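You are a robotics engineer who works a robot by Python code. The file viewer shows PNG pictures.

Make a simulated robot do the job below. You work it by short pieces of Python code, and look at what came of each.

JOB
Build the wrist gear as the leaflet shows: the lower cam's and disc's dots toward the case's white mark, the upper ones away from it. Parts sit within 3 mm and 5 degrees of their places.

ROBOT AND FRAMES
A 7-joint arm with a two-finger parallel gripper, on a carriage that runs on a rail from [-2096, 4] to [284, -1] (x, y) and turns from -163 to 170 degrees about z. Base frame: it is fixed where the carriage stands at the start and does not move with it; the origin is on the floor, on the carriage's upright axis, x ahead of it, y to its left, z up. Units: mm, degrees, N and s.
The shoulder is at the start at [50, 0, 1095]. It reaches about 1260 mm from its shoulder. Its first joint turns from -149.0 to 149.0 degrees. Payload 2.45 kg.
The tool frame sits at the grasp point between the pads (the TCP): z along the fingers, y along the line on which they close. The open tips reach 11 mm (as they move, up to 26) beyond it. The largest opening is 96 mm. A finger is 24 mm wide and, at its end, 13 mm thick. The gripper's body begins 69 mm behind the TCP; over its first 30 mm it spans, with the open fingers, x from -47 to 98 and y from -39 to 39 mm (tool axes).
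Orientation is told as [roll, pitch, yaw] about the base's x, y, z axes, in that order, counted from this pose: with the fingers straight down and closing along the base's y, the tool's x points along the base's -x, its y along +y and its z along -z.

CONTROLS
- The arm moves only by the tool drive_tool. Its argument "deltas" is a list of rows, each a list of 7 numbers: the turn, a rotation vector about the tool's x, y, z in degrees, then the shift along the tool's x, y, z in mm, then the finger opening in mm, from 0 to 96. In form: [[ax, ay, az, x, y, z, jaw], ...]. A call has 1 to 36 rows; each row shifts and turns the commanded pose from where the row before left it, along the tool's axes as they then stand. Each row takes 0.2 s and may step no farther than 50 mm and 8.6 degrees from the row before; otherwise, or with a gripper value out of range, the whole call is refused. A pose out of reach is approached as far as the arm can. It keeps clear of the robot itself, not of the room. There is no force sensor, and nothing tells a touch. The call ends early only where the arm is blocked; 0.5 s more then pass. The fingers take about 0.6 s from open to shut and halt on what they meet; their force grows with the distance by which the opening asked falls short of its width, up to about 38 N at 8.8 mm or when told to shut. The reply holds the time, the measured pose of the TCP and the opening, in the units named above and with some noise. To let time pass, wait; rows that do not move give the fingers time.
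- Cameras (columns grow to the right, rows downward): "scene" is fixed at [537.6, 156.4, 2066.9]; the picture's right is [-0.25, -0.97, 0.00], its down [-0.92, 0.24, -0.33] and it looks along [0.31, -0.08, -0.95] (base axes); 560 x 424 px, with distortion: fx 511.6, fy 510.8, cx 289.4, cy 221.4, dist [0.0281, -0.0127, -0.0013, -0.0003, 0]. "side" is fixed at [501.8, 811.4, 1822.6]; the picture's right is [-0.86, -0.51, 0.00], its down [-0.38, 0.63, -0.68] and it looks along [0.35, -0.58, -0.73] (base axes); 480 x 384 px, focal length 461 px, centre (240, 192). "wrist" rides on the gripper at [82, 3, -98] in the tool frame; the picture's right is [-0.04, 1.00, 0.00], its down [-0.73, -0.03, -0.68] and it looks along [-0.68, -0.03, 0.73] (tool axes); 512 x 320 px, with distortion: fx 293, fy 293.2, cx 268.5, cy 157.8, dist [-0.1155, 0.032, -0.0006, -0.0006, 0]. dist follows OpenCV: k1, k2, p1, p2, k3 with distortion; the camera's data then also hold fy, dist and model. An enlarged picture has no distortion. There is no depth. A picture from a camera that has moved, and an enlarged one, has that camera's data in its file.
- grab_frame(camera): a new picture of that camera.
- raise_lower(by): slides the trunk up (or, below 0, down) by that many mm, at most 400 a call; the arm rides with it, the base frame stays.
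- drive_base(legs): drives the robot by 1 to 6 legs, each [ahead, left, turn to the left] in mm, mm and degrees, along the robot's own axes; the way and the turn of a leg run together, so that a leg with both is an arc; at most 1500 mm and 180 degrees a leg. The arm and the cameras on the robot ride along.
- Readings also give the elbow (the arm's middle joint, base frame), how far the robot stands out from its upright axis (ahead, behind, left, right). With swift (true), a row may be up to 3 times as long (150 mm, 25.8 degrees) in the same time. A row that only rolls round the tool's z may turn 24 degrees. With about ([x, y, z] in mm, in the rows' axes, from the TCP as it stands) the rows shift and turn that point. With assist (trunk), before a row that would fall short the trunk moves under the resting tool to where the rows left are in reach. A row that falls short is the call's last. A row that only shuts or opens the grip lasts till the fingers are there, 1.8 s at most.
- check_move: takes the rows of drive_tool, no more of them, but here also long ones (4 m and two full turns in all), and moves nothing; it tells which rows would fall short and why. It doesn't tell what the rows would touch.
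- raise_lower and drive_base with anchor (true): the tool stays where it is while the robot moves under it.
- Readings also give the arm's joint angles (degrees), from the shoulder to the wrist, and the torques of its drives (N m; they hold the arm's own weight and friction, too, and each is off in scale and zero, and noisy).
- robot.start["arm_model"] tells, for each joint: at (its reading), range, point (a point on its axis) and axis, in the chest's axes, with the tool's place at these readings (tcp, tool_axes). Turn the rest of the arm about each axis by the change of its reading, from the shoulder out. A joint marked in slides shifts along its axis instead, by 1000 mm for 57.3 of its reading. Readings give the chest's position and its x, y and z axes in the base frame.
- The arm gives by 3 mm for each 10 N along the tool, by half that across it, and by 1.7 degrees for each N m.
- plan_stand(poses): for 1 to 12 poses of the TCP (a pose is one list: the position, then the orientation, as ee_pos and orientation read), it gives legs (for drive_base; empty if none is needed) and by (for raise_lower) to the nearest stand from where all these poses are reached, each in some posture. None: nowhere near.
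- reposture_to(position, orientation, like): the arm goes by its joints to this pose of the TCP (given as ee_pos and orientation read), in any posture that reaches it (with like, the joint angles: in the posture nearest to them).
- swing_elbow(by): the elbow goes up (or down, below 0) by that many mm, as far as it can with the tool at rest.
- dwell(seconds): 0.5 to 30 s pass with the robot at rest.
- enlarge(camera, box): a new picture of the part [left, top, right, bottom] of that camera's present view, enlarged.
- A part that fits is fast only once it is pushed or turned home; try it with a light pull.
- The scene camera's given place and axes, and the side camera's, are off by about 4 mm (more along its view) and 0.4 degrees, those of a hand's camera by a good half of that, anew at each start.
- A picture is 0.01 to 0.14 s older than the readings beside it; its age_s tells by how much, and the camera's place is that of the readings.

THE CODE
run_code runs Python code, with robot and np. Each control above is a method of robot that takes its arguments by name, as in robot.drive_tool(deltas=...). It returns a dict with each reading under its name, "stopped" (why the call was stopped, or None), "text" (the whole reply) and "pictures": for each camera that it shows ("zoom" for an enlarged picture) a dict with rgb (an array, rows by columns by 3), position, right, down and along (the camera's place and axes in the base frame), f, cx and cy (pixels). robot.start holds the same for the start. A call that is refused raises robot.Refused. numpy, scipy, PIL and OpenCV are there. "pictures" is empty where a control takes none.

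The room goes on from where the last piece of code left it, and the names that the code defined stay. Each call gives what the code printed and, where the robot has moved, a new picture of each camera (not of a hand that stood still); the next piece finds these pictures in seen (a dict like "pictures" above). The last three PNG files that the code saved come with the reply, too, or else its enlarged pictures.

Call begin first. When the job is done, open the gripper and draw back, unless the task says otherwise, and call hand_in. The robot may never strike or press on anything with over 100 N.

Request:
begin()

```text
The code runs in /workdir/runs/start0.
time_s: 0.0
ee_pos: [586.0, 700.0, 1169.4]
orientation: [-0.1, 0.1, 0.0]
opening: 96.0
joint angles: [-52.6, 108.3, 11.4, 15.5, 0.0, -108.3, 52.6]
joint torques: [1.94, 26.75, 14.64, 12.36, -0.03, 0.49, -0.25]
elbow: [528.2, 626.9, 1355.6]
trunk travel left (down, up): [-600.0, 110.0]
robot x, y, heading: [-1.6, 1.3, -0.3]
stands out: [638.0, 2306.0, 770.0, 219.0]
chest position: [-0.4, 0.8, 1095.3]
chest axes: [[1.0, 0.0, 0.0], [0.0, 1.0, 0.0], [0.0, 0.0, 1.0]]
at 0 s; pictures: scene, wrist, side
```

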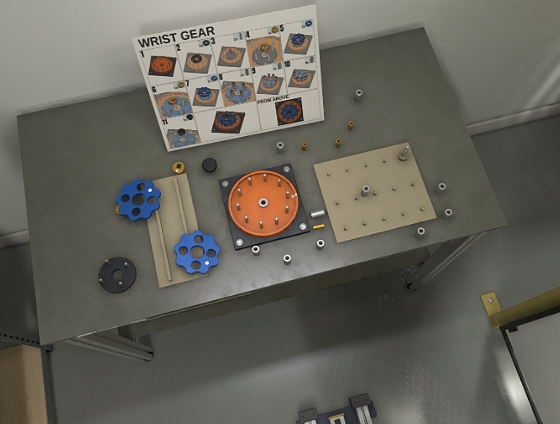

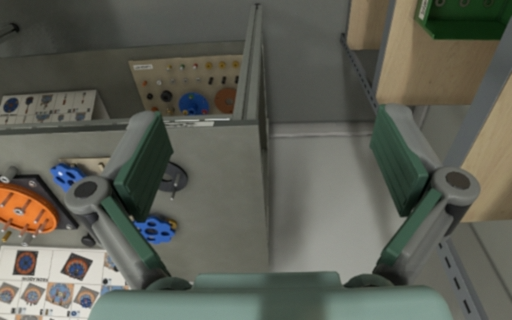

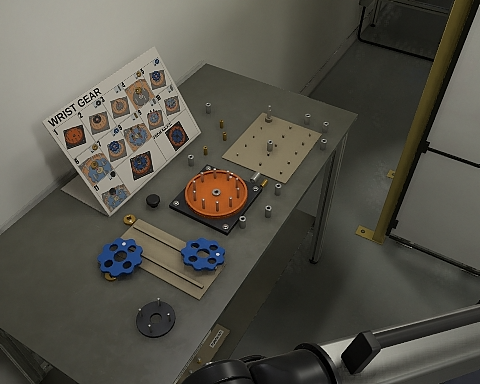

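```python
print(robot.start.keys())
print(robot.start['arm_model'])
from PIL import Image
def save(p,name,scale=1):
    im=Image.fromarray(p['rgb'] if isinstance(p,dict) else p)
    if scale!=1: im=im.resize((int(im.width*scale),int(im.height*scale)),Image.LANCZOS)
    im.save(name)
r=robot.enlarge(camera='scene',box=[125,0,335,160])
print(r['text'])
z=r['pictures']['zoom']; print({k:v for k,v in z.items() if k!='rgb'}, z['rgb'].shape)
save(z,'a.png')
r=robot.enlarge(camera='side',box=[35,40,215,220])
save(r['pictures']['zoom'],'b.png')
```

```text
dict_keys(['stopped', 'text', 'time_s', 'ee_pos', 'orientation', 'opening', 'joint angles', 'joint torques', 'elbow', 'trunk travel left (down, up)', 'robot x, y, heading', 'stands out', 'chest position', 'chest axes', 'pictures', 'arm_model'])
{'at': [-52.59, 108.26, 11.41, 15.45, 0.0, -108.26, 52.59], 'range': [[-147.0, 147.0], [38.0, 138.0], [0.0, 17.0], [0.0, 17.0], [-164.0, 164.0], [-115.0, 115.0], [-172.0, 172.0]], 'point': [[50.0, 0.0, -130.0], [50.0, 0.0, 0.0], [361.0, 406.7, 168.9], [528.1, 625.2, 259.7], [528.1, 625.2, 259.7], [585.8, 700.6, 291.0], [585.8, 700.6, 226.0]], 'axis': [[0.0, 0.0, -1.0], [0.7943, -0.6075, 0.0], [0.5769, 0.7543, 0.3133], [0.5769, 0.7543, 0.3133], [0.5769, 0.7543, 0.3133], [0.7943, -0.6075, 0.0001], [0.0, -0.0001, -1.0]], 'slides': [False, False, True, True, False, False, False], 'tcp': [585.8, 700.6, 74.4], 'tool_axes': [[-1.0, 0.0, 0.0], [0.0, 1.0, -0.0001], [0.0, -0.0001, -1.0]]}
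2.64 times; it has an f, cx and cy of its own
{'position': array([ 537.6,  156.4, 2066.9]), 'right': array([-0.251, -0.968,  0.   ]), 'down': array([-0.9153,  0.2374, -0.3253]), 'along': array([ 0.3149, -0.0816, -0.9456]), 'f': 1350.7, 'cx': 436.0, 'cy': 581.5, 'age_s': 0.111} (420, 560, 3)
at 0 s; pictures: a.png, b.png
```

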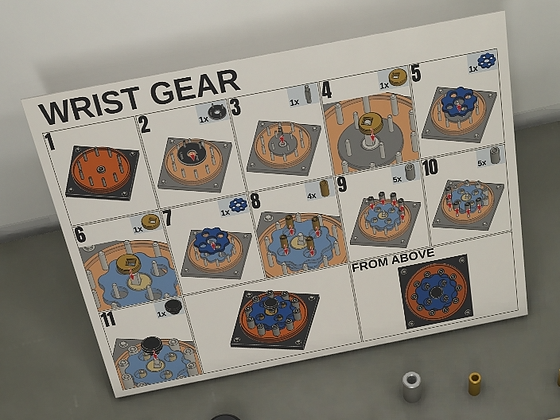

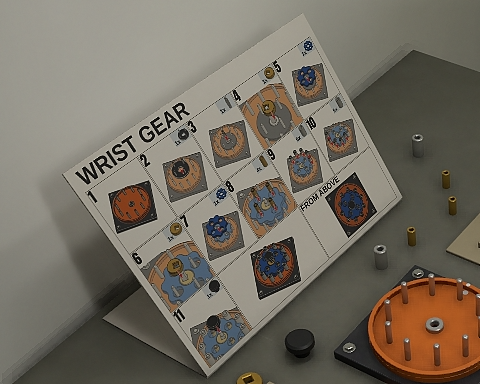

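```python
def zoom(cam,box,name=None,scale=1):
    r=robot.enlarge(camera=cam,box=box); z=r['pictures']['zoom']
    if name: save(z,name,scale)
    return z
zoom('scene',[140,35,230,105],'a.png',2)
zoom('scene',[230,15,320,85],'b.png',2)
zoom('scene',[150,80,240,150],'c.png',2)
```

```text
at 0 s; pictures: a.png, b.png, c.png
```

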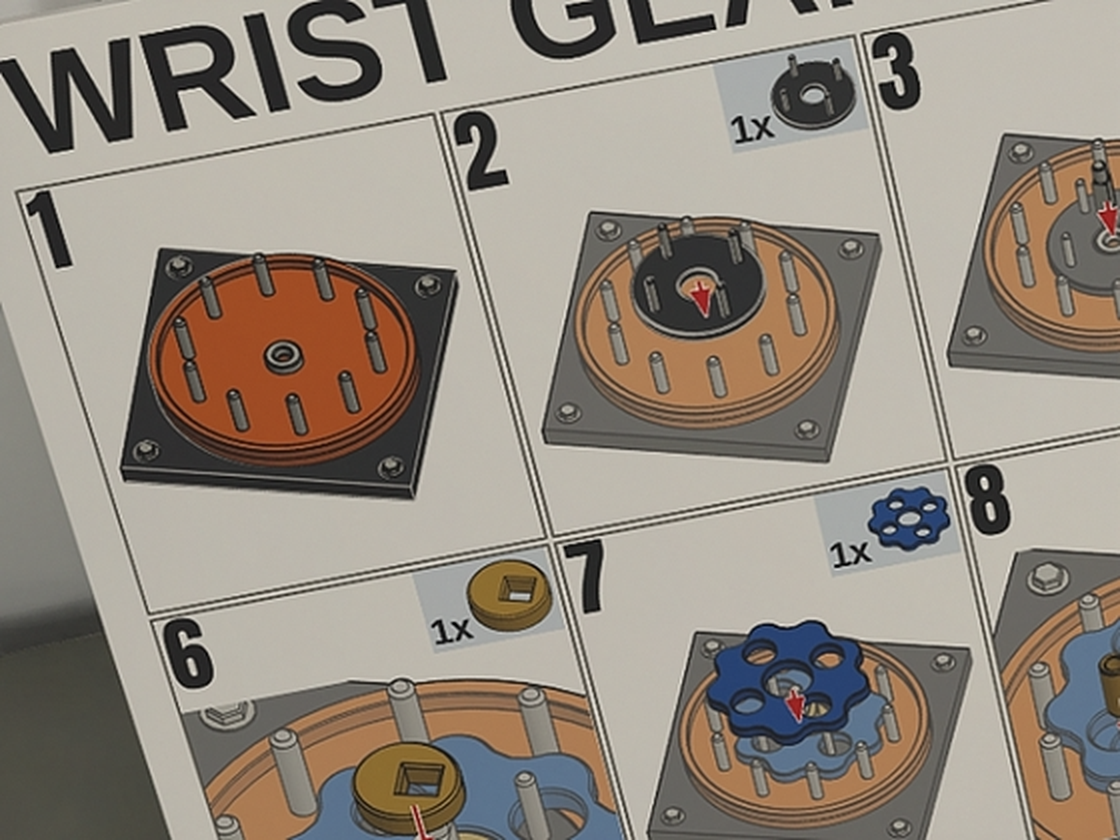

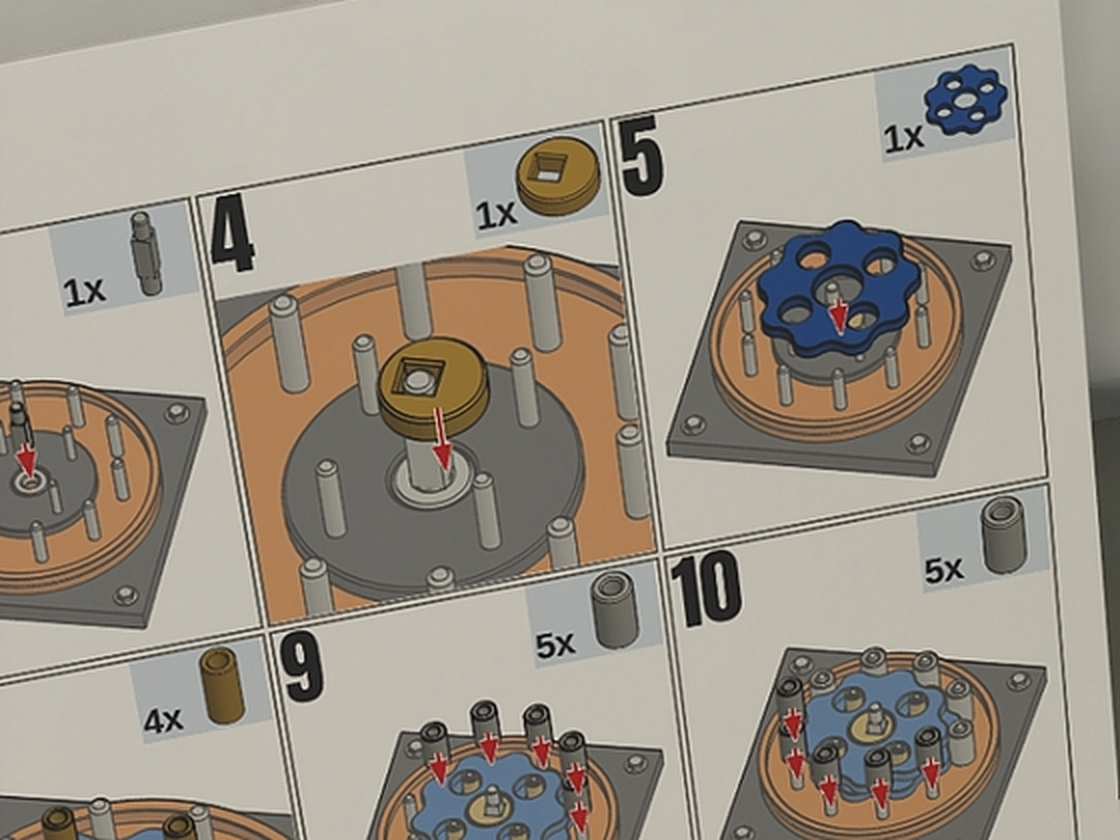

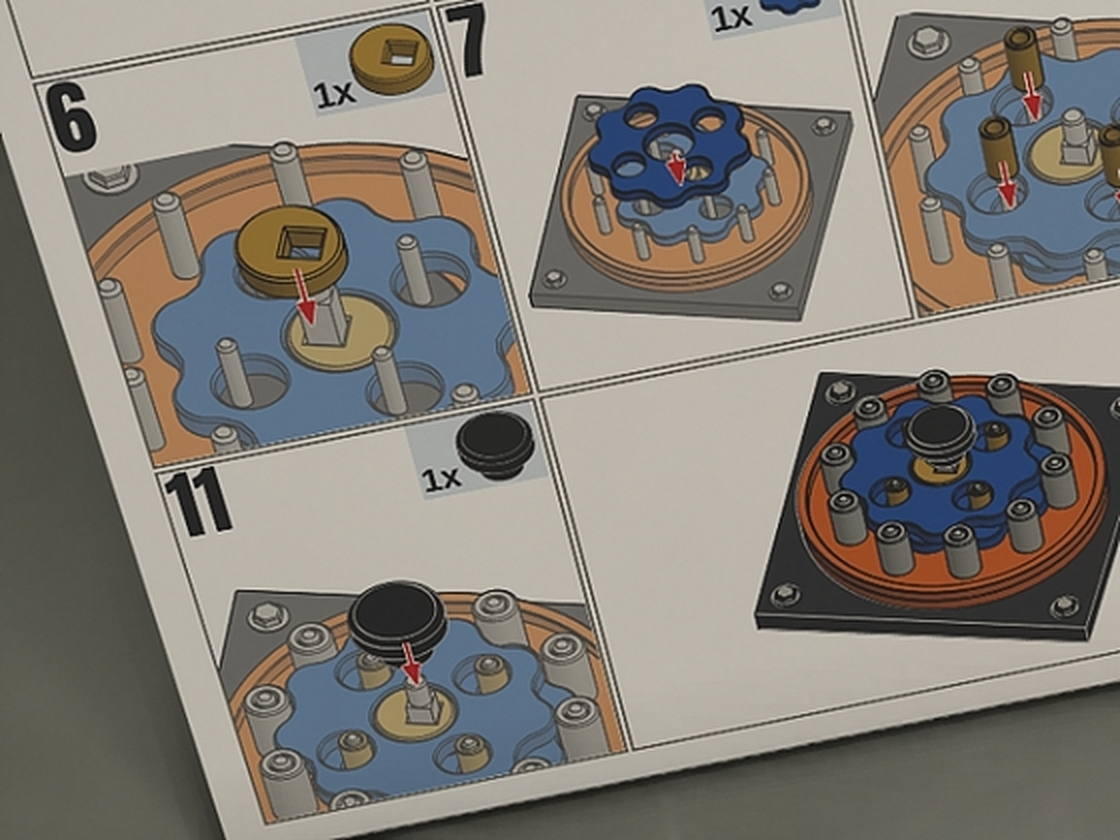

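```python
zoom('scene',[235,60,325,130],'a.png',2)
zoom('scene',[210,150,340,270],'b.png',2)
zoom('scene',[90,150,240,300],'c.png',2)
```

```text
at 0 s; pictures: a.png, b.png, c.png
```

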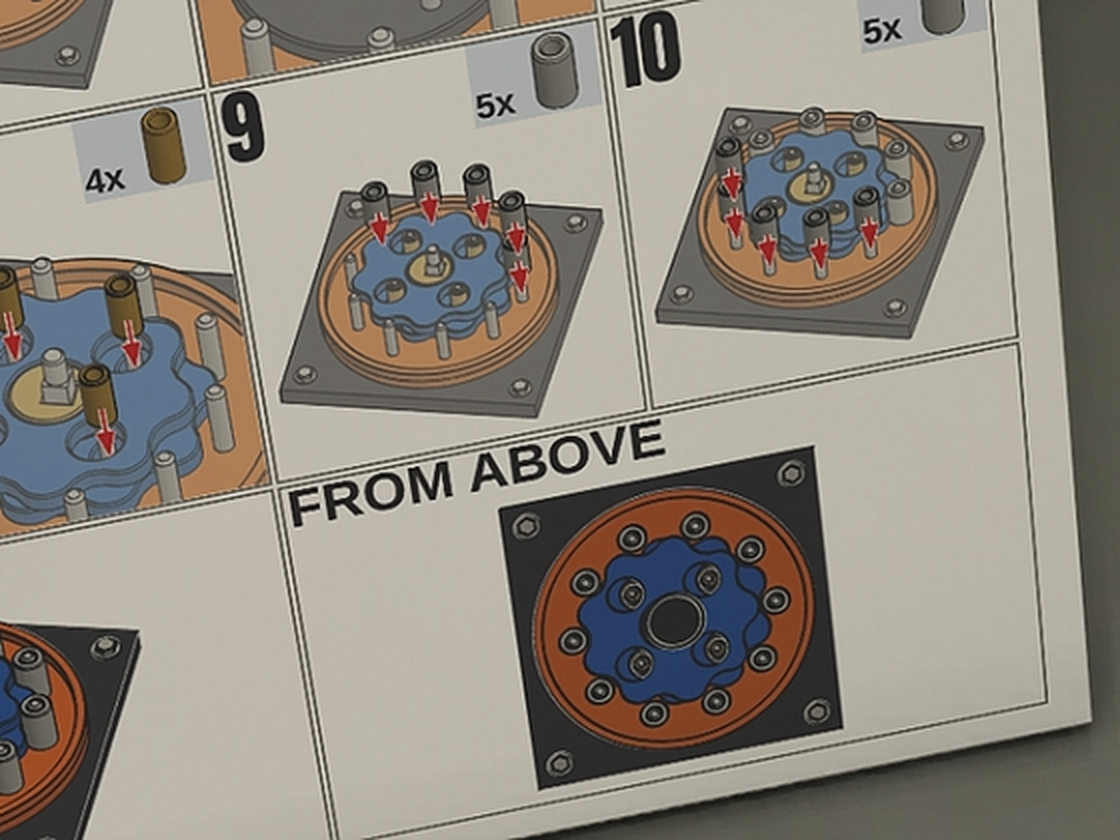

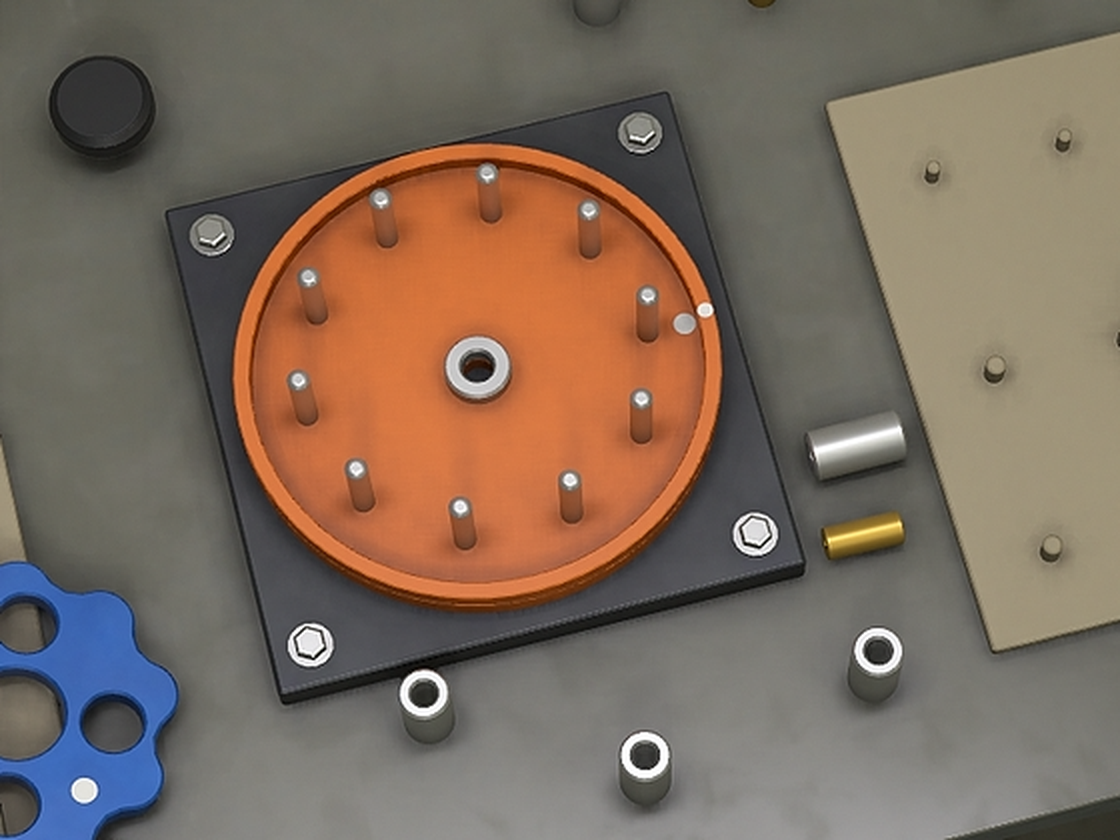

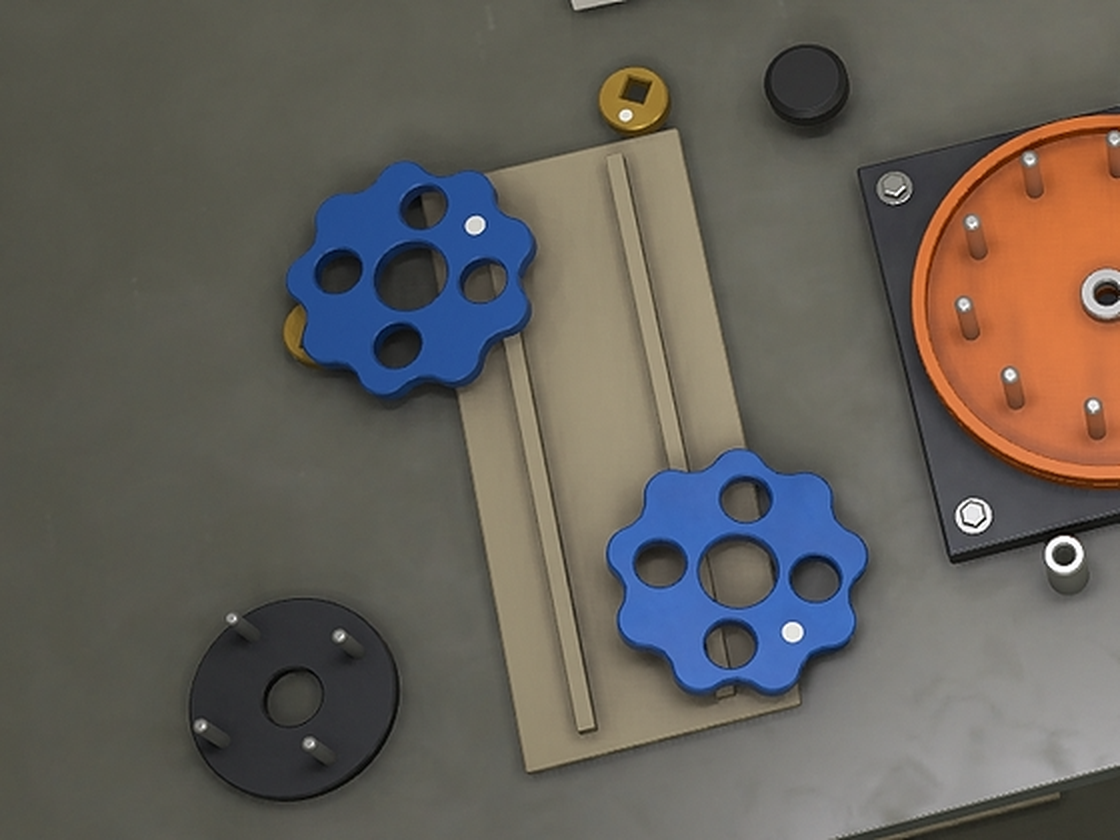

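```python
zoom('scene',[290,80,470,250],'a.png',2)
zoom('side',[85,185,245,345],'b.png',2)
zoom('side',[170,90,340,240],'c.png',2)
```

```text
at 0 s; pictures: a.png, b.png, c.png
```

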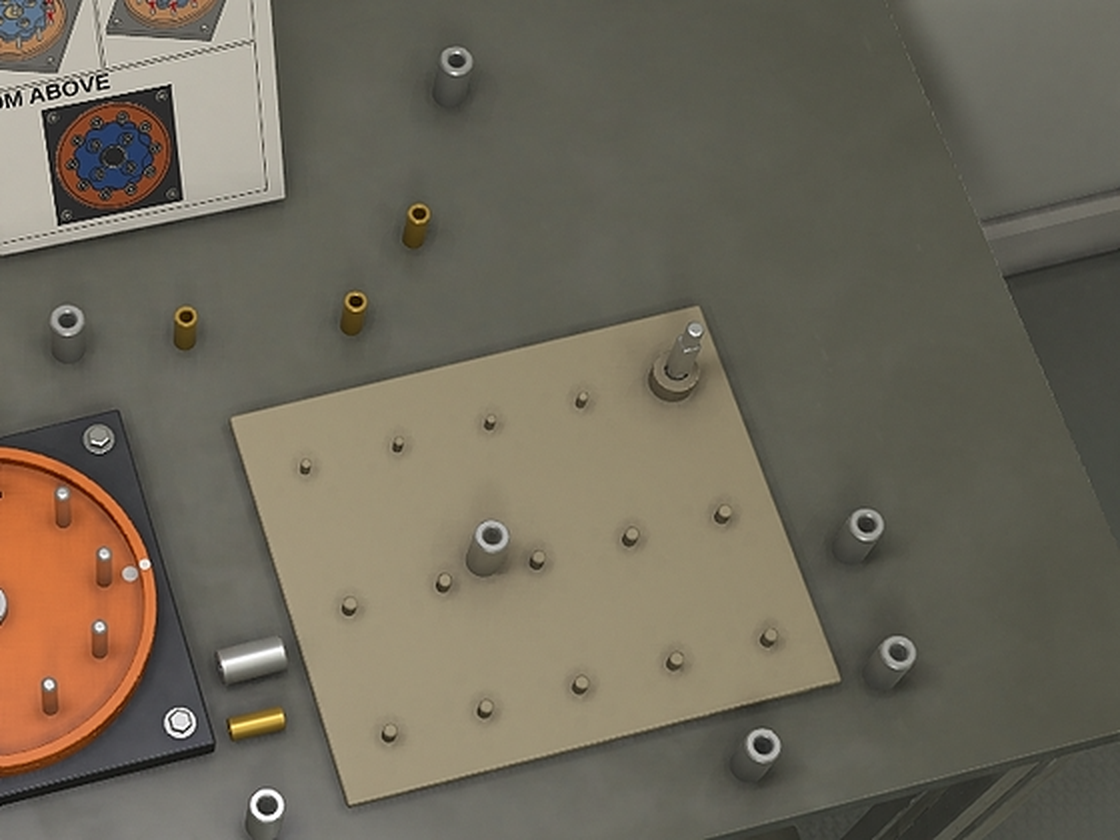

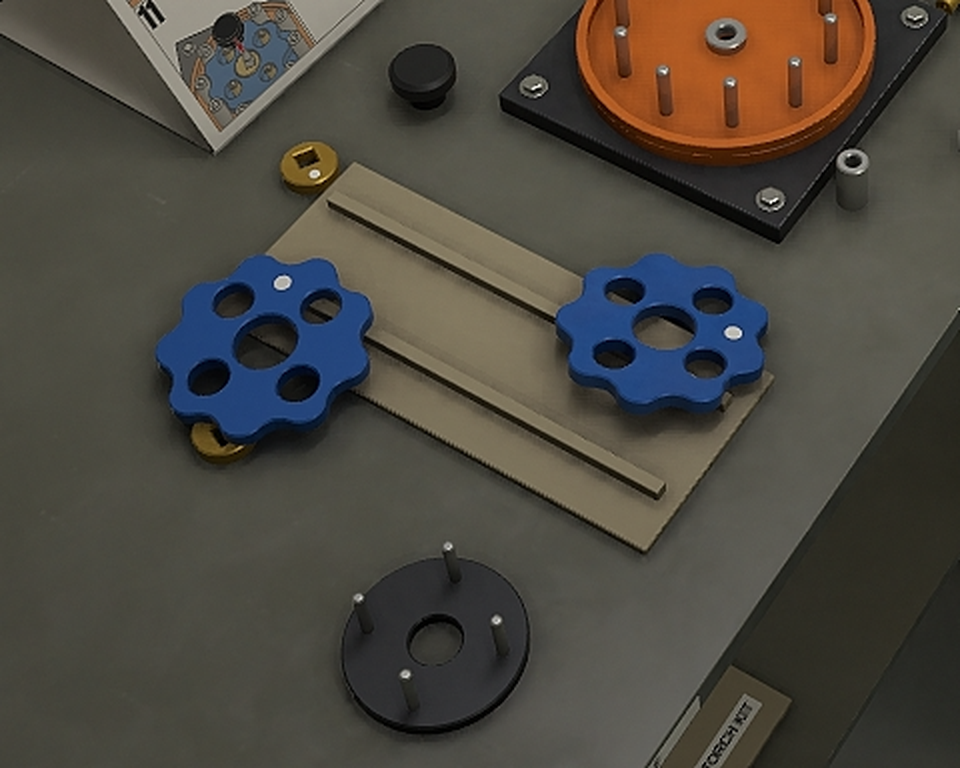

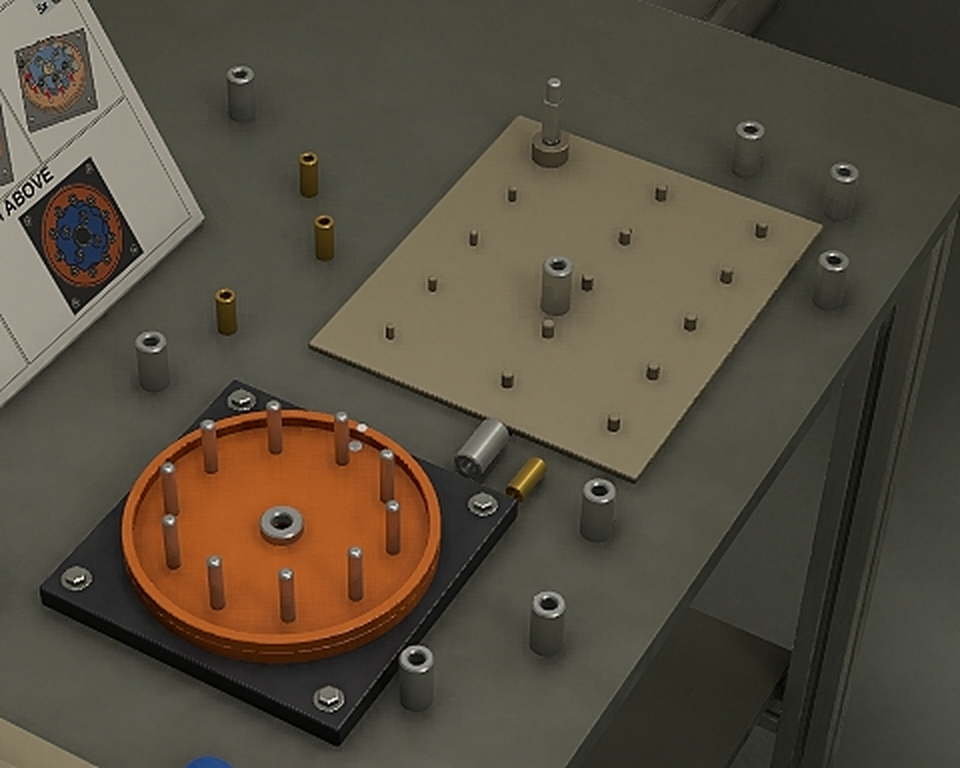

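```python
import cv2
from scipy.spatial.transform import Rotation as Rot
def ray(p,u,v):
    if p.get('dist') is not None and np.any(np.array(p['dist'])!=0):
        K=np.array([[p['f'],0,p['cx']],[0,p.get('fy',p['f']),p['cy']],[0,0,1.]])
        x,y=cv2.undistortPointsIter(np.array([[[u,v]]],float),K,np.array(p['dist'],float),None,None,(3,100,1e-9))[0,0]
    else:
        x=(u-p['cx'])/p['f']; y=(v-p['cy'])/p.get('fy',p['f'])
    d=np.array(p['along'])+x*np.array(p['right'])+y*np.array(p['down'])
    return np.array(p['position'],float),d/np.linalg.norm(d)
def proj(p,X):
    X=np.atleast_2d(np.array(X,float))-np.array(p['position'])
    c=np.stack([X@p['right'],X@p['down'],X@p['along']],1)
    x=c[:,0]/c[:,2]; y=c[:,1]/c[:,2]
    if p.get('dist') is not None:
        k1,k2,p1,p2,k3=p['dist']; r2=x*x+y*y; s=1+k1*r2+k2*r2*r2+k3*r2**3
        x,y=x*s+2*p1*x*y+p2*(r2+2*x*x), y*s+p1*(r2+2*y*y)+2*p2*x*y
    return np.stack([p['cx']+p['f']*x,p['cy']+p.get('fy',p['f'])*y],1)
def tri(rays):
    A=np.zeros((3,3));b=np.zeros(3)
    for o,d in rays:
        M=np.eye(3)-np.outer(d,d);A+=M;b+=M@o
    X=np.linalg.solve(A,b)
    return X,[float(np.linalg.norm((np.eye(3)-np.outer(d,d))@(X-o))) for o,d in rays]
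def onz(p,u,v,z):
    o,d=ray(p,u,v); return o+d*(z-o[2])/d[2]
np.set_printoptions(precision=2,suppress=True,linewidth=150)
S1=zoom('scene',[210,150,340,270]); S2=zoom('scene',[90,150,240,300]); S3=zoom('scene',[290,80,470,250])
D2=zoom('side',[85,185,245,345]); D1=zoom('side',[170,90,340,240])
def T(a,ua,b,ub):
    X,e=tri([ray(a,ua[0]/2-.25,ua[1]/2-.25),ray(b,ub[0]/2-.25,ub[1]/2-.25)]); return X,round(e[0],1)
for n,a,ua,b,ub in [('boss',S1,(478,366),D1,(281,521)),('mark rim',S1,(705,310),D1,(362,428)),('mark floor',S1,(684,324),D1,(355,446)),
 ('bolt FL',S1,(310,643),D1,(328,697)),('bolt FR',S1,(755,533),D1,(483,503)),('bolt BR',S1,(640,132),D1,(241,399)),('bolt BL',S1,(211,233),D1,(76,577)),
 ('sl1',S1,(424,692),D1,(416,658)),('sl2',S1,(645,754),D1,(548,603)),('sl3',S1,(878,650),D1,(599,490)),
 ('sl4',S3,(67,319),D1,(151,341)),('sl5',S3,(456,60),D1,(240,74)),('sl6',S3,(492,534),D1,(558,265)),('sl7',S3,(866,523),D1,(750,130)),('sl8',S3,(898,651),D1,(844,172)),('sl9',S3,(763,744),D1,(833,261)),
 ('b1',S3,(186,315),D1,(225,295)),('b2',S3,(355,300),D1,(324,221)),('b3',S3,(419,212),D1,(308,158)),('shaft top',S3,(695,329),D1,(554,83)),
 ('board c',S3,(349,804),D1,(636,481)),('board c2',S3,(231,418),D1,(309,346)),
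 ('lying sl',S1,(856,445),D1,(482,447)),('lying b',S1,(862,535),D1,(527,479)),
 ('pin0',S1,(648,295),D1,(342,417)),('pin5',S1,(298,380),D1,(215,562)),
 ('knob',S2,(806,80),D2,(422,66)),('cam dot',S2,(626,115),D2,(315,174)),('discA dot',S2,(475,225),D2,(282,283)),('discB dot',S2,(792,632),D2,(733,333)),
 ('discA',S2,(410,275),D2,(266,342)),('discB',S2,(738,570),D2,(665,327)),('carrier',S2,(294,696),D2,(435,639)),
 ('cpin',S2,(232,620),D2,(359,598)),('cpin',S2,(339,636),D2,(448,547)),('cpin',S2,(309,744),D2,(497,620)),('cpin',S2,(201,726),D2,(405,675)),
 ]:
    print(n,*T(a,ua,b,ub))
print(robot.start['pictures']['wrist'].keys())
print({k:v for k,v in robot.start['pictures']['wrist'].items() if k!='rgb'})
```

```text
boss [996.07 105.93 898.88] 5.2
mark rim [996.25  23.56 898.96] 5.0
mark floor [996.01  31.28 891.49] 5.1
bolt FL [916.61 185.41 884.85] 5.3
bolt FR [916.8   26.29 884.07] 5.1
bolt BR [1075.11   27.12  884.82] 5.2
bolt BL [1074.52  186.1   885.86] 4.9
sl1 [885.03 151.39 900.33] 5.2
sl2 [845.39  84.26 900.06] 5.3
sl3 [860.91  -1.71 899.4 ] 5.1
sl4 [1136.14   28.01  901.73] 4.6
sl5 [1234.1  -211.14  900.94] 4.7
sl6 [ 965.63 -146.93  905.57] 4.5
sl7 [ 927.08 -331.95  898.16] 4.6
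sl8 [ 858.8  -323.6   898.31] 4.7
sl9 [ 830.44 -243.74  897.18] 4.9
b1 [1126.39  -32.91  895.03] 4.6
b2 [1112.47 -119.95  895.36] 4.5
b3 [1154.05 -167.12  894.8 ] 4.6
shaft top [1037.29 -271.87  930.44] 4.7
board c [858.77 -45.08 869.37] 4.6
board c2 [1075.6   -44.2   869.42] 4.8
lying sl [942.11 -17.66 876.4 ] 5.2
lying b [909.72 -11.15 873.69] 4.9
pin0 [996.21  44.09 924.93] 4.7
pin5 [995.54 167.75 925.61] 4.6
knob [1130.91  213.35  895.59] 4.9
cam dot [1141.95  296.87  880.15] 4.8
discA dot [1099.19  369.77  894.19] 5.0
discB dot [884.51 271.37 886.46] 5.3
discA [1083.18  401.65  892.47] 4.6
discB [915.68 287.9  889.42] 4.9
carrier [912.79 482.72 878.01] 5.5
cpin [941.99 494.89 908.19] 5.4
cpin [924.12 452.82 907.05] 5.2
cpin [881.56 471.34 908.08] 5.3
cpin [900.54 513.66 907.46] 5.4
dict_keys(['position', 'right', 'down', 'along', 'f', 'cx', 'cy', 'fy', 'dist', 'model', 'age_s', 'rgb'])
{'position': array([ 503. ,  705.7, 1267.3]), 'right': array([0.04, 1.  , 0.  ]), 'down': array([ 0.73, -0.03,  0.68]), 'along': array([ 0.68, -0.03, -0.74]), 'f': 293.0, 'cx': 268.5, 'cy': 157.8, 'fy': 293.2, 'dist': array([-0.12,  0.03, -0.  , -0.  ,  0.  ]), 'model': 'radial', 'age_s': 0.032}
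at 0 s; pictures: 015_zoom.png, 016_zoom.png, 017_zoom.png
```

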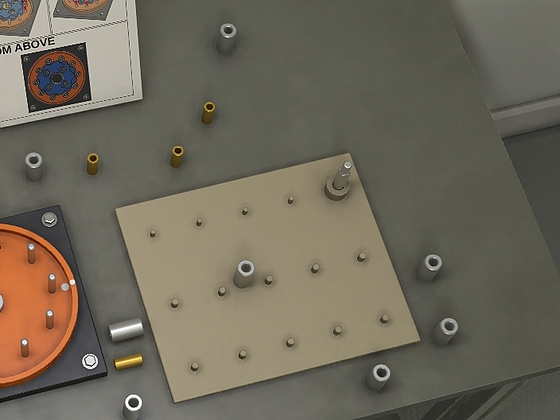

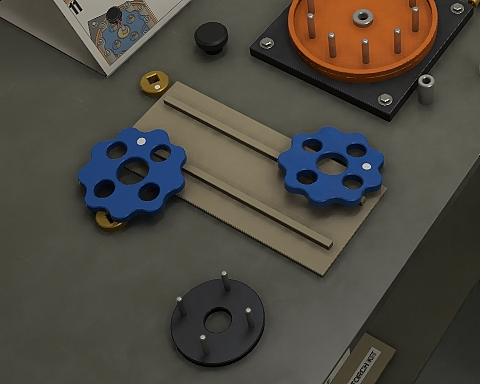

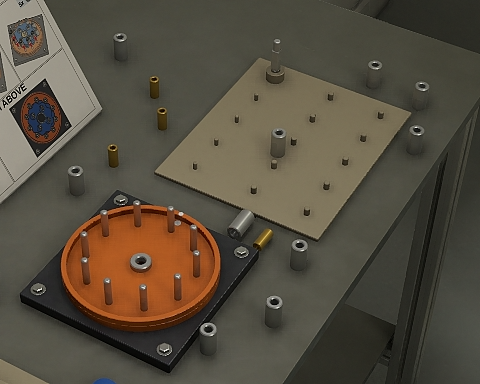

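```python
R0=np.diag([-1.,1,-1])
def RofO(o): return Rot.from_euler('xyz',o,degrees=True).as_matrix()@R0
def OofR(R): return Rot.from_matrix(R@R0).as_euler('xyz',degrees=True)
class St: pass
st=St(); st.last=robot.start; st.jaw=96.; st.p=np.array(robot.start['ee_pos'],float); st.R=RofO(robot.start['orientation'])
def rows_to(p0,Ra,p1,Rb,jaw,step=40,astep=7):
    w=Rot.from_matrix(Ra.T@Rb).as_rotvec(degrees=True)
    n=int(max(1,np.ceil(np.linalg.norm(p1-p0)/step),np.ceil(np.linalg.norm(w)/astep)))
    rows=[];R=Ra.copy()
    for i in range(n):
        d=R.T@((p1-p0)/n); rows.append([*(w/n),*d,jaw]); R=R@Rot.from_rotvec(w/n,degrees=True).as_matrix()
    return [[float(x) for x in r] for r in rows]
def show(r):
    print('t',r['time_s'],'pos',r['ee_pos'],'ori',r['orientation'],'open',r['opening'],'stop',r['stopped'])
rows=rows_to(st.p,st.R,np.array([700,200,1169.]),RofO([0,0,0]),96)
c=robot.check_move(deltas=rows); print(c['text'])
r=robot.drive_tool(deltas=rows); print(r['text']); print(r.keys(), r['pictures'].keys())
for i in range(4):
    r=robot.dwell(seconds=0.5); show(r)
r=robot.grab_frame(camera='wrist'); print(r.keys(), r['text'])
r=robot.enlarge(camera='wrist',box=[100,100,400,300]); print(r.keys(), r['text'], r['pictures']['zoom']['rgb'].shape)
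```

```text
every row is in reach
time_s: 3.2
ee_pos: [700.1, 200.5, 1167.9]
orientation: [0.0, 0.1, 0.0]
opening: 96.0
joint angles: [-17.1, 113.1, 6.2, 9.7, 0.1, -113.0, 17.1]
joint torques: [2.2, 20.28, 17.82, 16.72, -0.11, 0.58, -0.36]
elbow: [611.6, 174.4, 1347.4]
joints allow a turn about the tool's z of: [150.0, -190.0]
trunk travel left (down, up): [-600.0, 110.0]
robot x, y, heading: [-1.6, 1.3, -0.3]
stands out: [747.0, 2306.0, 300.0, 219.0]
chest position: [-0.4, 0.8, 1095.3]
chest axes: [[1.0, 0.0001, 0.0], [-0.0001, 1.0, 0.0], [0.0, 0.0, 1.0]]
dict_keys(['stopped', 'text', 'time_s', 'ee_pos', 'orientation', 'opening', 'joint angles', 'joint torques', 'elbow', "joints allow a turn about the tool's z of", 'trunk travel left (down, up)', 'robot x, y, heading', 'stands out', 'chest position', 'chest axes', 'pictures']) dict_keys([])
t 3.8 pos [700.2, 200.3, 1167.8] ori [-0.1, 0.1, 0.0] open 96.0 stop None
t 4.3 pos [700.2, 200.4, 1167.8] ori [-0.1, 0.1, 0.0] open 96.0 stop None
t 4.8 pos [700.2, 200.4, 1167.8] ori [-0.1, 0.1, 0.0] open 96.0 stop None
t 5.3 pos [700.2, 200.4, 1167.8] ori [-0.1, 0.1, 0.0] open 96.0 stop None
dict_keys(['stopped', 'text', 'taken', 'pictures']) taken
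dict_keys(['stopped', 'text', '1.51 times; it has an f, cx and cy of its own', 'pictures']) 1.51 times; it has an f, cx and cy of its own (320, 512, 3)
at 5 s; pictures: scene, wrist, side, 025_zoom.png
```

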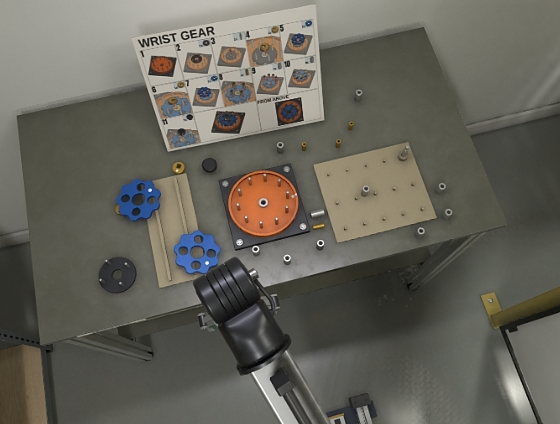

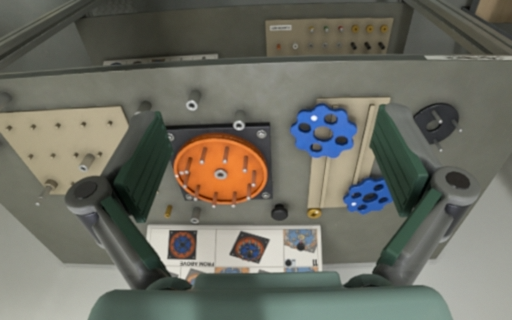

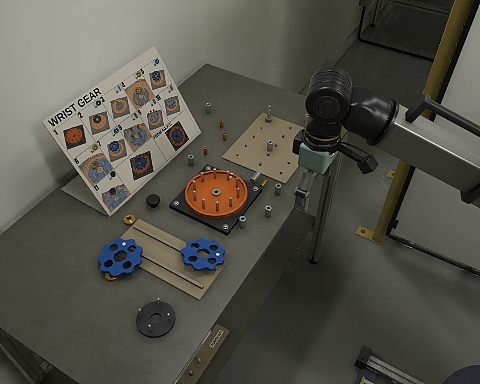

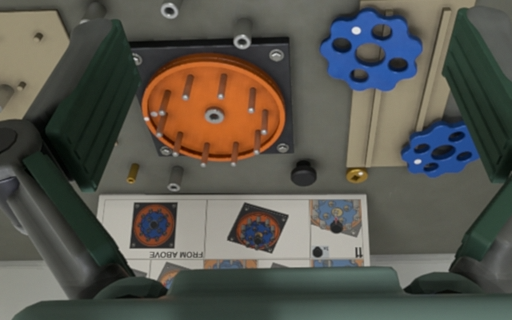

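```python
r=robot.drive_base(legs=[[210,0,0]]); print(r['text'])
def upd(r):
    st.last=r; st.p=np.array(r['ee_pos'],float); st.R=RofO(r['orientation'])
upd(r)
def move(p=None,R=None,jaw=None,step=40,astep=7,quiet=False,pad=0):
    p=st.p if p is None else np.array(p,float); R=st.R if R is None else R
    if jaw is not None: st.jaw=float(jaw)
    rows=rows_to(st.p,st.R,p,R,st.jaw,step,astep)+[[0,0,0,0,0,0,st.jaw]]*pad
    for i in range(0,len(rows),36):
        r=robot.drive_tool(deltas=rows[i:i+36]); upd(r)
        if r['stopped']: print('STOPPED',r['stopped']); break
    if not quiet: show(r)
    return r
move([900,300,1050],RofO([0,0,90]))
p=zoom('side',[170,100,370,300],'a.png',2)
```

```text
time_s: 7.1
ee_pos: [907.7, 200.7, 1168.0]
orientation: [-0.1, 0.1, 0.0]
opening: 96.0
joint angles: [-17.1, 113.1, 6.3, 9.7, 0.0, -113.1, 17.1]
joint torques: [1.96, 20.49, 18.08, 16.06, -0.08, 0.53, -0.26]
elbow: [818.3, 173.4, 1343.3]
trunk travel left (down, up): [-600.0, 110.0]
robot x, y, heading: [208.6, 2.1, 0.2]
stands out: [747.0, 2514.0, 300.0, 219.0]
chest position: [207.4, -0.5, 1094.7]
chest axes: [[1.0, 0.0, -0.0002], [0.0, 1.0, 0.0], [0.0002, 0.0, 1.0]]
t 10.3 pos [900.0, 299.6, 1050.1] ori [0.0, -0.2, 90.0] open 96.0 stop None
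at 10 s; pictures: scene, wrist, side, a.png
```

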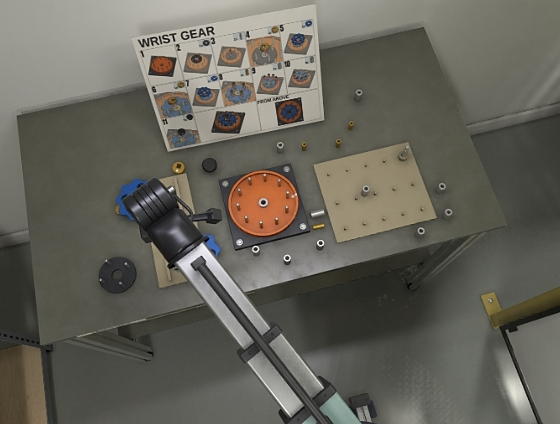

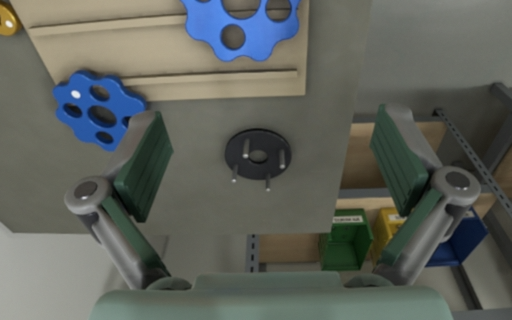

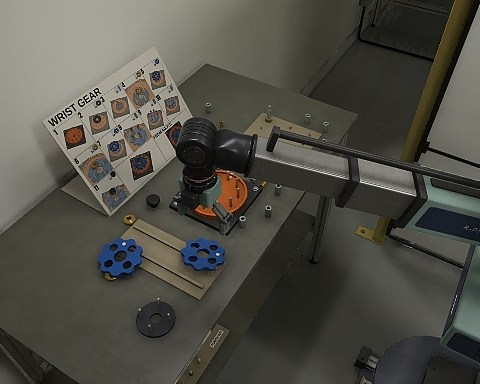

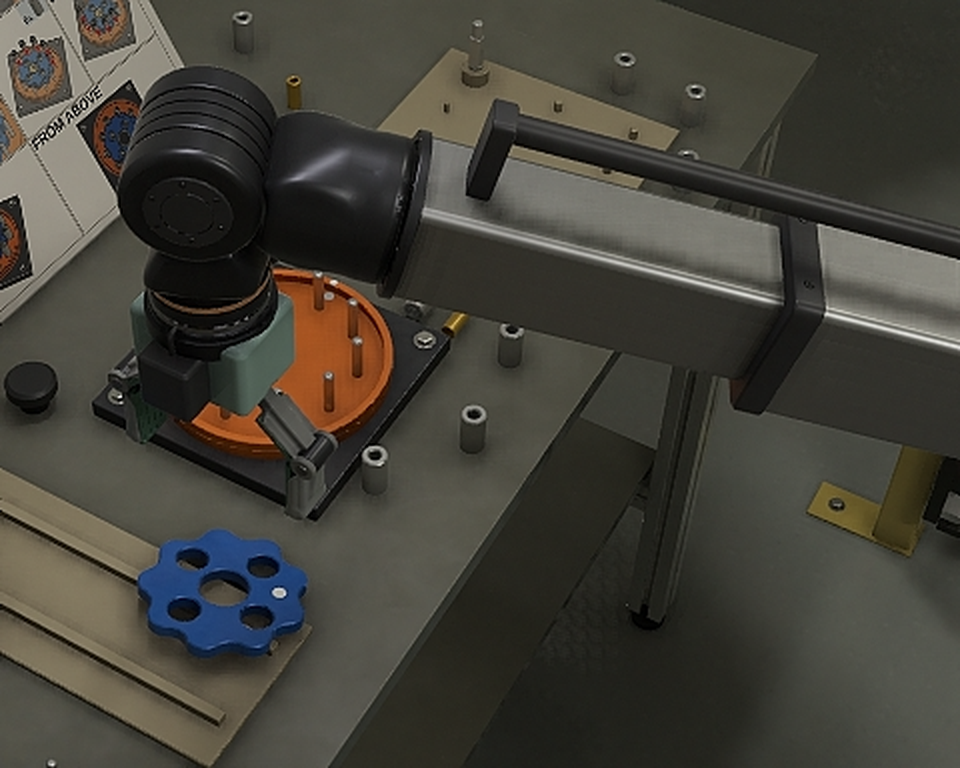

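```python
import time
move([900,200,1200],RofO([0,0,0]))
Rh=RofO([0,-70,0]); print(Rh)
rows=rows_to(st.p,st.R,np.array([950,150,1350.]),Rh,96); print(robot.check_move(deltas=rows)['text'])
```

```text
t 14.2 pos [900.5, 201.4, 1200.0] ori [0.0, -0.5, -0.1] open 96.0 stop None
[[-0.34  0.    0.94]
 [ 0.    1.    0.  ]
 [-0.94  0.   -0.34]]
every row is in reach
at 14 s; pictures: scene, wrist, side
```

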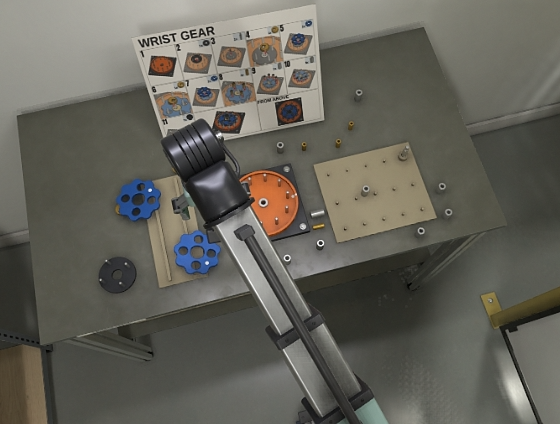

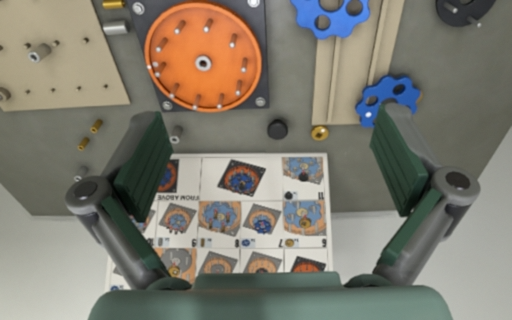

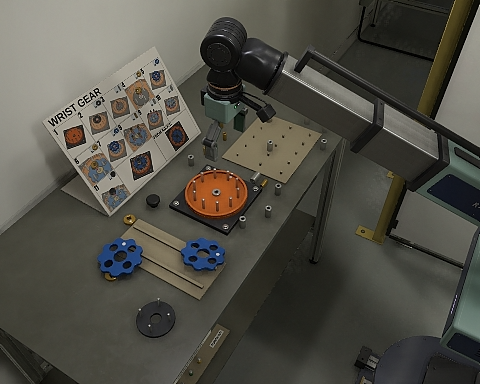

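```python
move([950,150,1350.],RofO([0,-60,0]))
def cam(name): return robot.grab_frame(camera=name)['pictures'][name]
CAMS={n:{k:v for k,v in robot.start['pictures'][n].items() if k!='rgb'} for n in ['scene','side']}
def zat(name,X,w,file=None,scale=1,camd=None):
    c=camd if camd is not None else (CAMS[name] if name!='wrist' else wcam_nom())
    u,v=proj(c,X)[0]; W,H={'scene':(560,424),'side':(480,384),'wrist':(512,320)}[name]
    h=w*H/W
    l=float(np.clip(u-w/2,0,W-w)); t=float(np.clip(v-h/2,0,H-h))
    return zoom(name,[l,t,l+w,t+h],file,scale)
ims=[];FZ={}
for j in [96,60,30,0]:
    r=move(jaw=j,pad=3)
    z=zat('scene',st.p+st.R@np.array([0,0,-20]),130); FZ[j]=(z,st.p.copy(),st.R.copy(),r['opening'])
    im=z['rgb'].copy()
    for zz in range(-60,31,10):
        for yy in range(-70,71,10):
            u,v=proj(z,st.p+st.R@np.array([-12,yy,zz]))[0]
            cv2.circle(im,(int(round(u)),int(round(v))),2 if (yy==0 and zz==0) else 0,(255,0,0),-1)
    ims.append(im)
save(np.vstack([np.hstack(ims[:2]),np.hstack(ims[2:])]),'a.png',1.4)
```

```text
t 17.2 pos [950.7, 149.8, 1349.8] ori [-0.1, -59.5, 0.1] open 96.0 stop None
t 18.1 pos [950.7, 149.8, 1349.7] ori [-0.1, -59.5, 0.1] open 96.0 stop None
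t 19.5 pos [950.7, 149.8, 1349.8] ori [-0.1, -59.5, 0.1] open 59.9 stop None
t 20.7 pos [950.7, 149.8, 1349.8] ori [-0.1, -59.5, 0.1] open 30.1 stop None
t 22.1 pos [950.7, 149.8, 1349.7] ori [-0.1, -59.5, 0.1] open 0.0 stop None
at 22 s; pictures: scene, wrist, side, a.png
```

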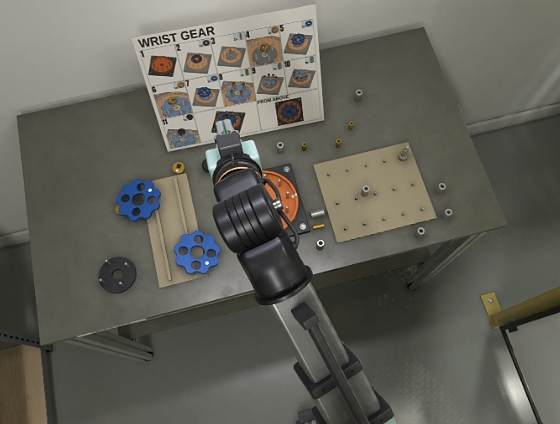

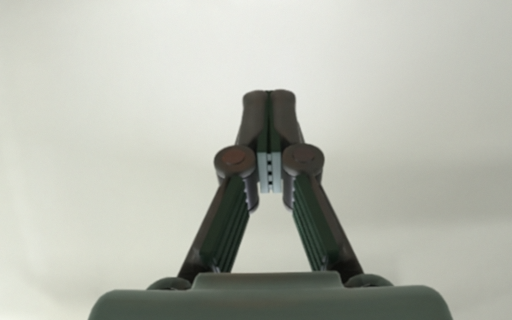

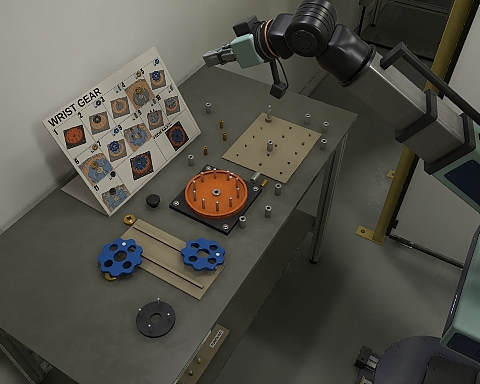

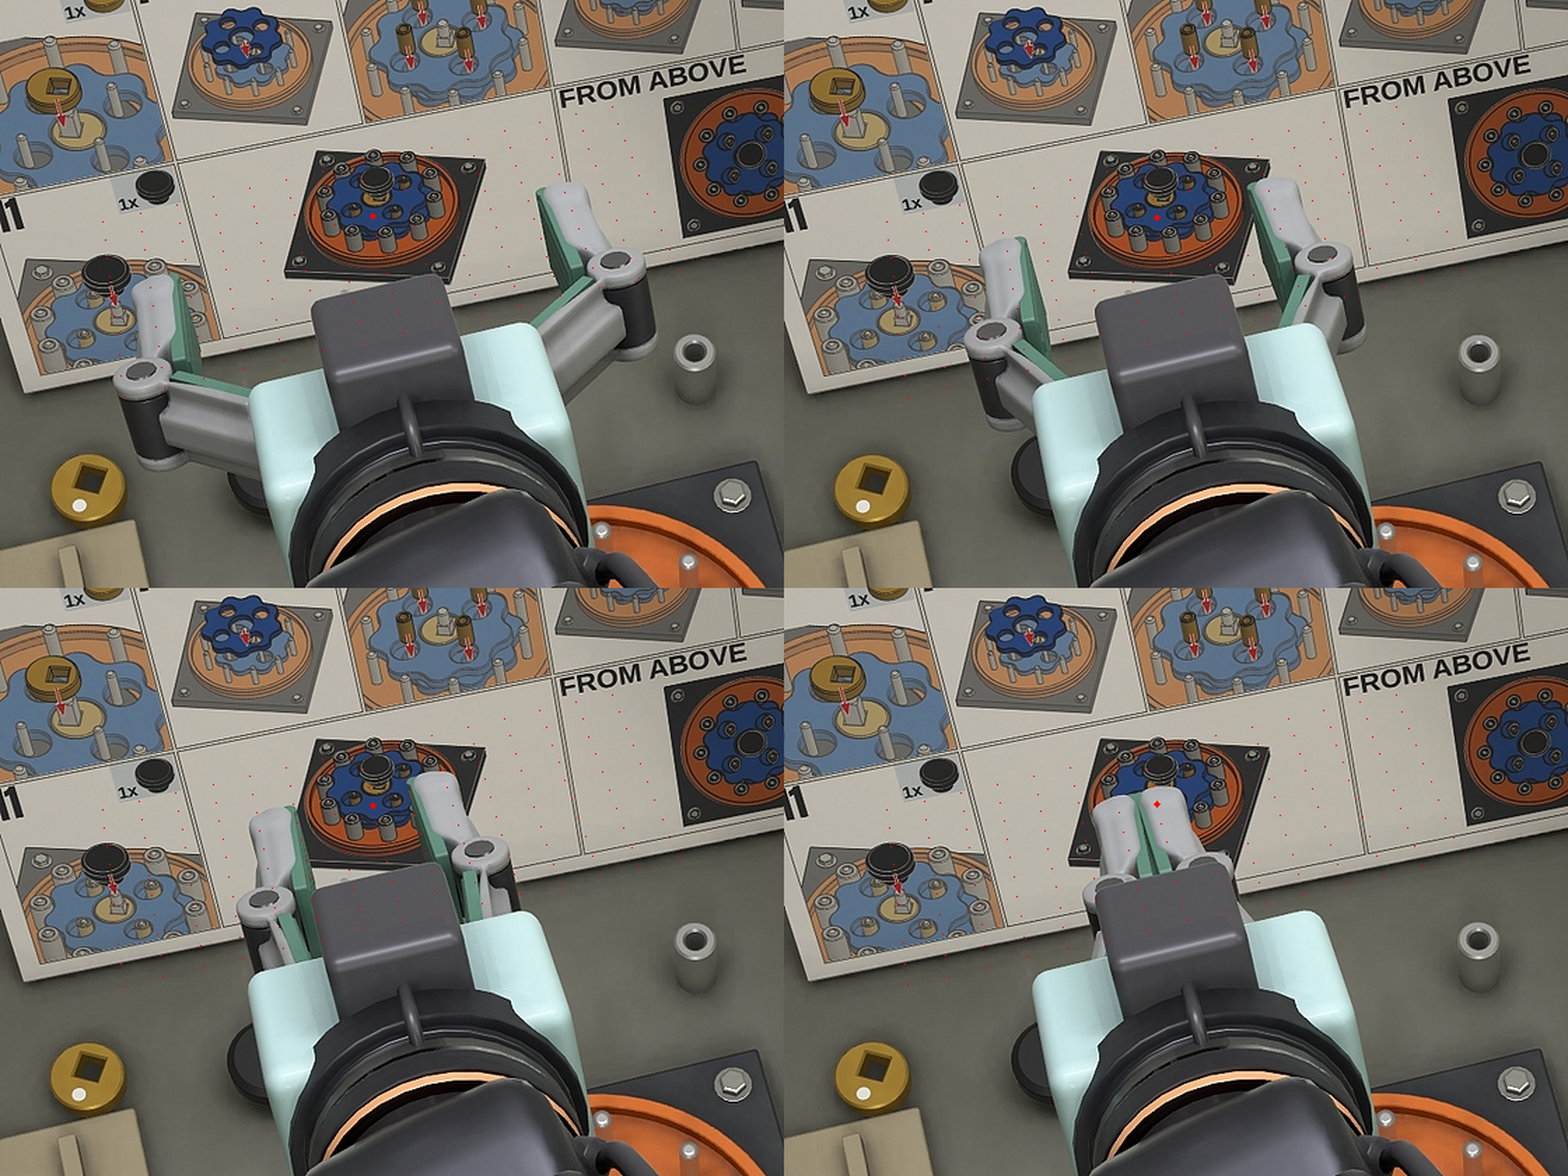

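```python
Rv=RofO([0,-118,0]); pv=np.array([900,120,1400.])
print(robot.check_move(deltas=rows_to(st.p,st.R,pv,Rv,0))['text'])
move(pv,Rv); move(pv,Rv)
def rectify(z,O,ex,ey,xr,yr,s=8):
    xs=np.arange(xr[0],xr[1],1/s); ys=np.arange(yr[0],yr[1],1/s)
    XX,YY=np.meshgrid(xs,ys); P=O+XX.reshape(-1,1)*ex+YY.reshape(-1,1)*ey
    uv=proj(z,P).astype(np.float32)
    return cv2.remap(z['rgb'],uv[:,0].reshape(XX.shape),uv[:,1].reshape(XX.shape),cv2.INTER_CUBIC)
def grid(im,xr,yr,s,g=10,col=(255,0,0)):
    im=im.copy()
    for x in np.arange(np.ceil(xr[0]/g)*g,xr[1],g):
        for y in np.arange(np.ceil(yr[0]/g)*g,yr[1],g):
            cv2.drawMarker(im,(int(round((x-xr[0])*s)),int(round((y-yr[0])*s))),col,cv2.MARKER_CROSS,5,1)
        cv2.putText(im,'%g'%x,(int((x-xr[0])*s)-10,10),0,0.33,(255,255,0),1)
    for y in np.arange(np.ceil(yr[0]/g)*g,yr[1],g):
        cv2.putText(im,'%g'%y,(0,int((y-yr[0])*s)+4),0,0.33,(255,255,0),1)
    return im
ims=[]
for j in [0,18,40,60,85,96]:
    r=move(jaw=j,pad=3,quiet=True)
    z=zat('scene',st.p+st.R@np.array([0,0,-15]),120); FZ[j]=(z,st.p.copy(),st.R.copy(),r['opening'])
    im=rectify(z,st.p+st.R@np.array([-12,0,0]),st.R[:,1],st.R[:,2],(-80,80),(-60,40),5)
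    ims.append(grid(im,(-80,80),(-60,40),5))
save(np.vstack([np.hstack(ims[:2]),np.hstack(ims[2:4]),np.hstack(ims[4:])]),'a.png')
```

```text
every row is in reach
t 24.8 pos [900.0, 119.1, 1399.5] ori [179.6, -61.9, -179.4] open 0.0 stop None
t 25.4 pos [901.4, 120.9, 1401.1] ori [179.8, -61.9, -179.8] open 0.0 stop None
at 33 s; pictures: scene, wrist, side, a.png
```

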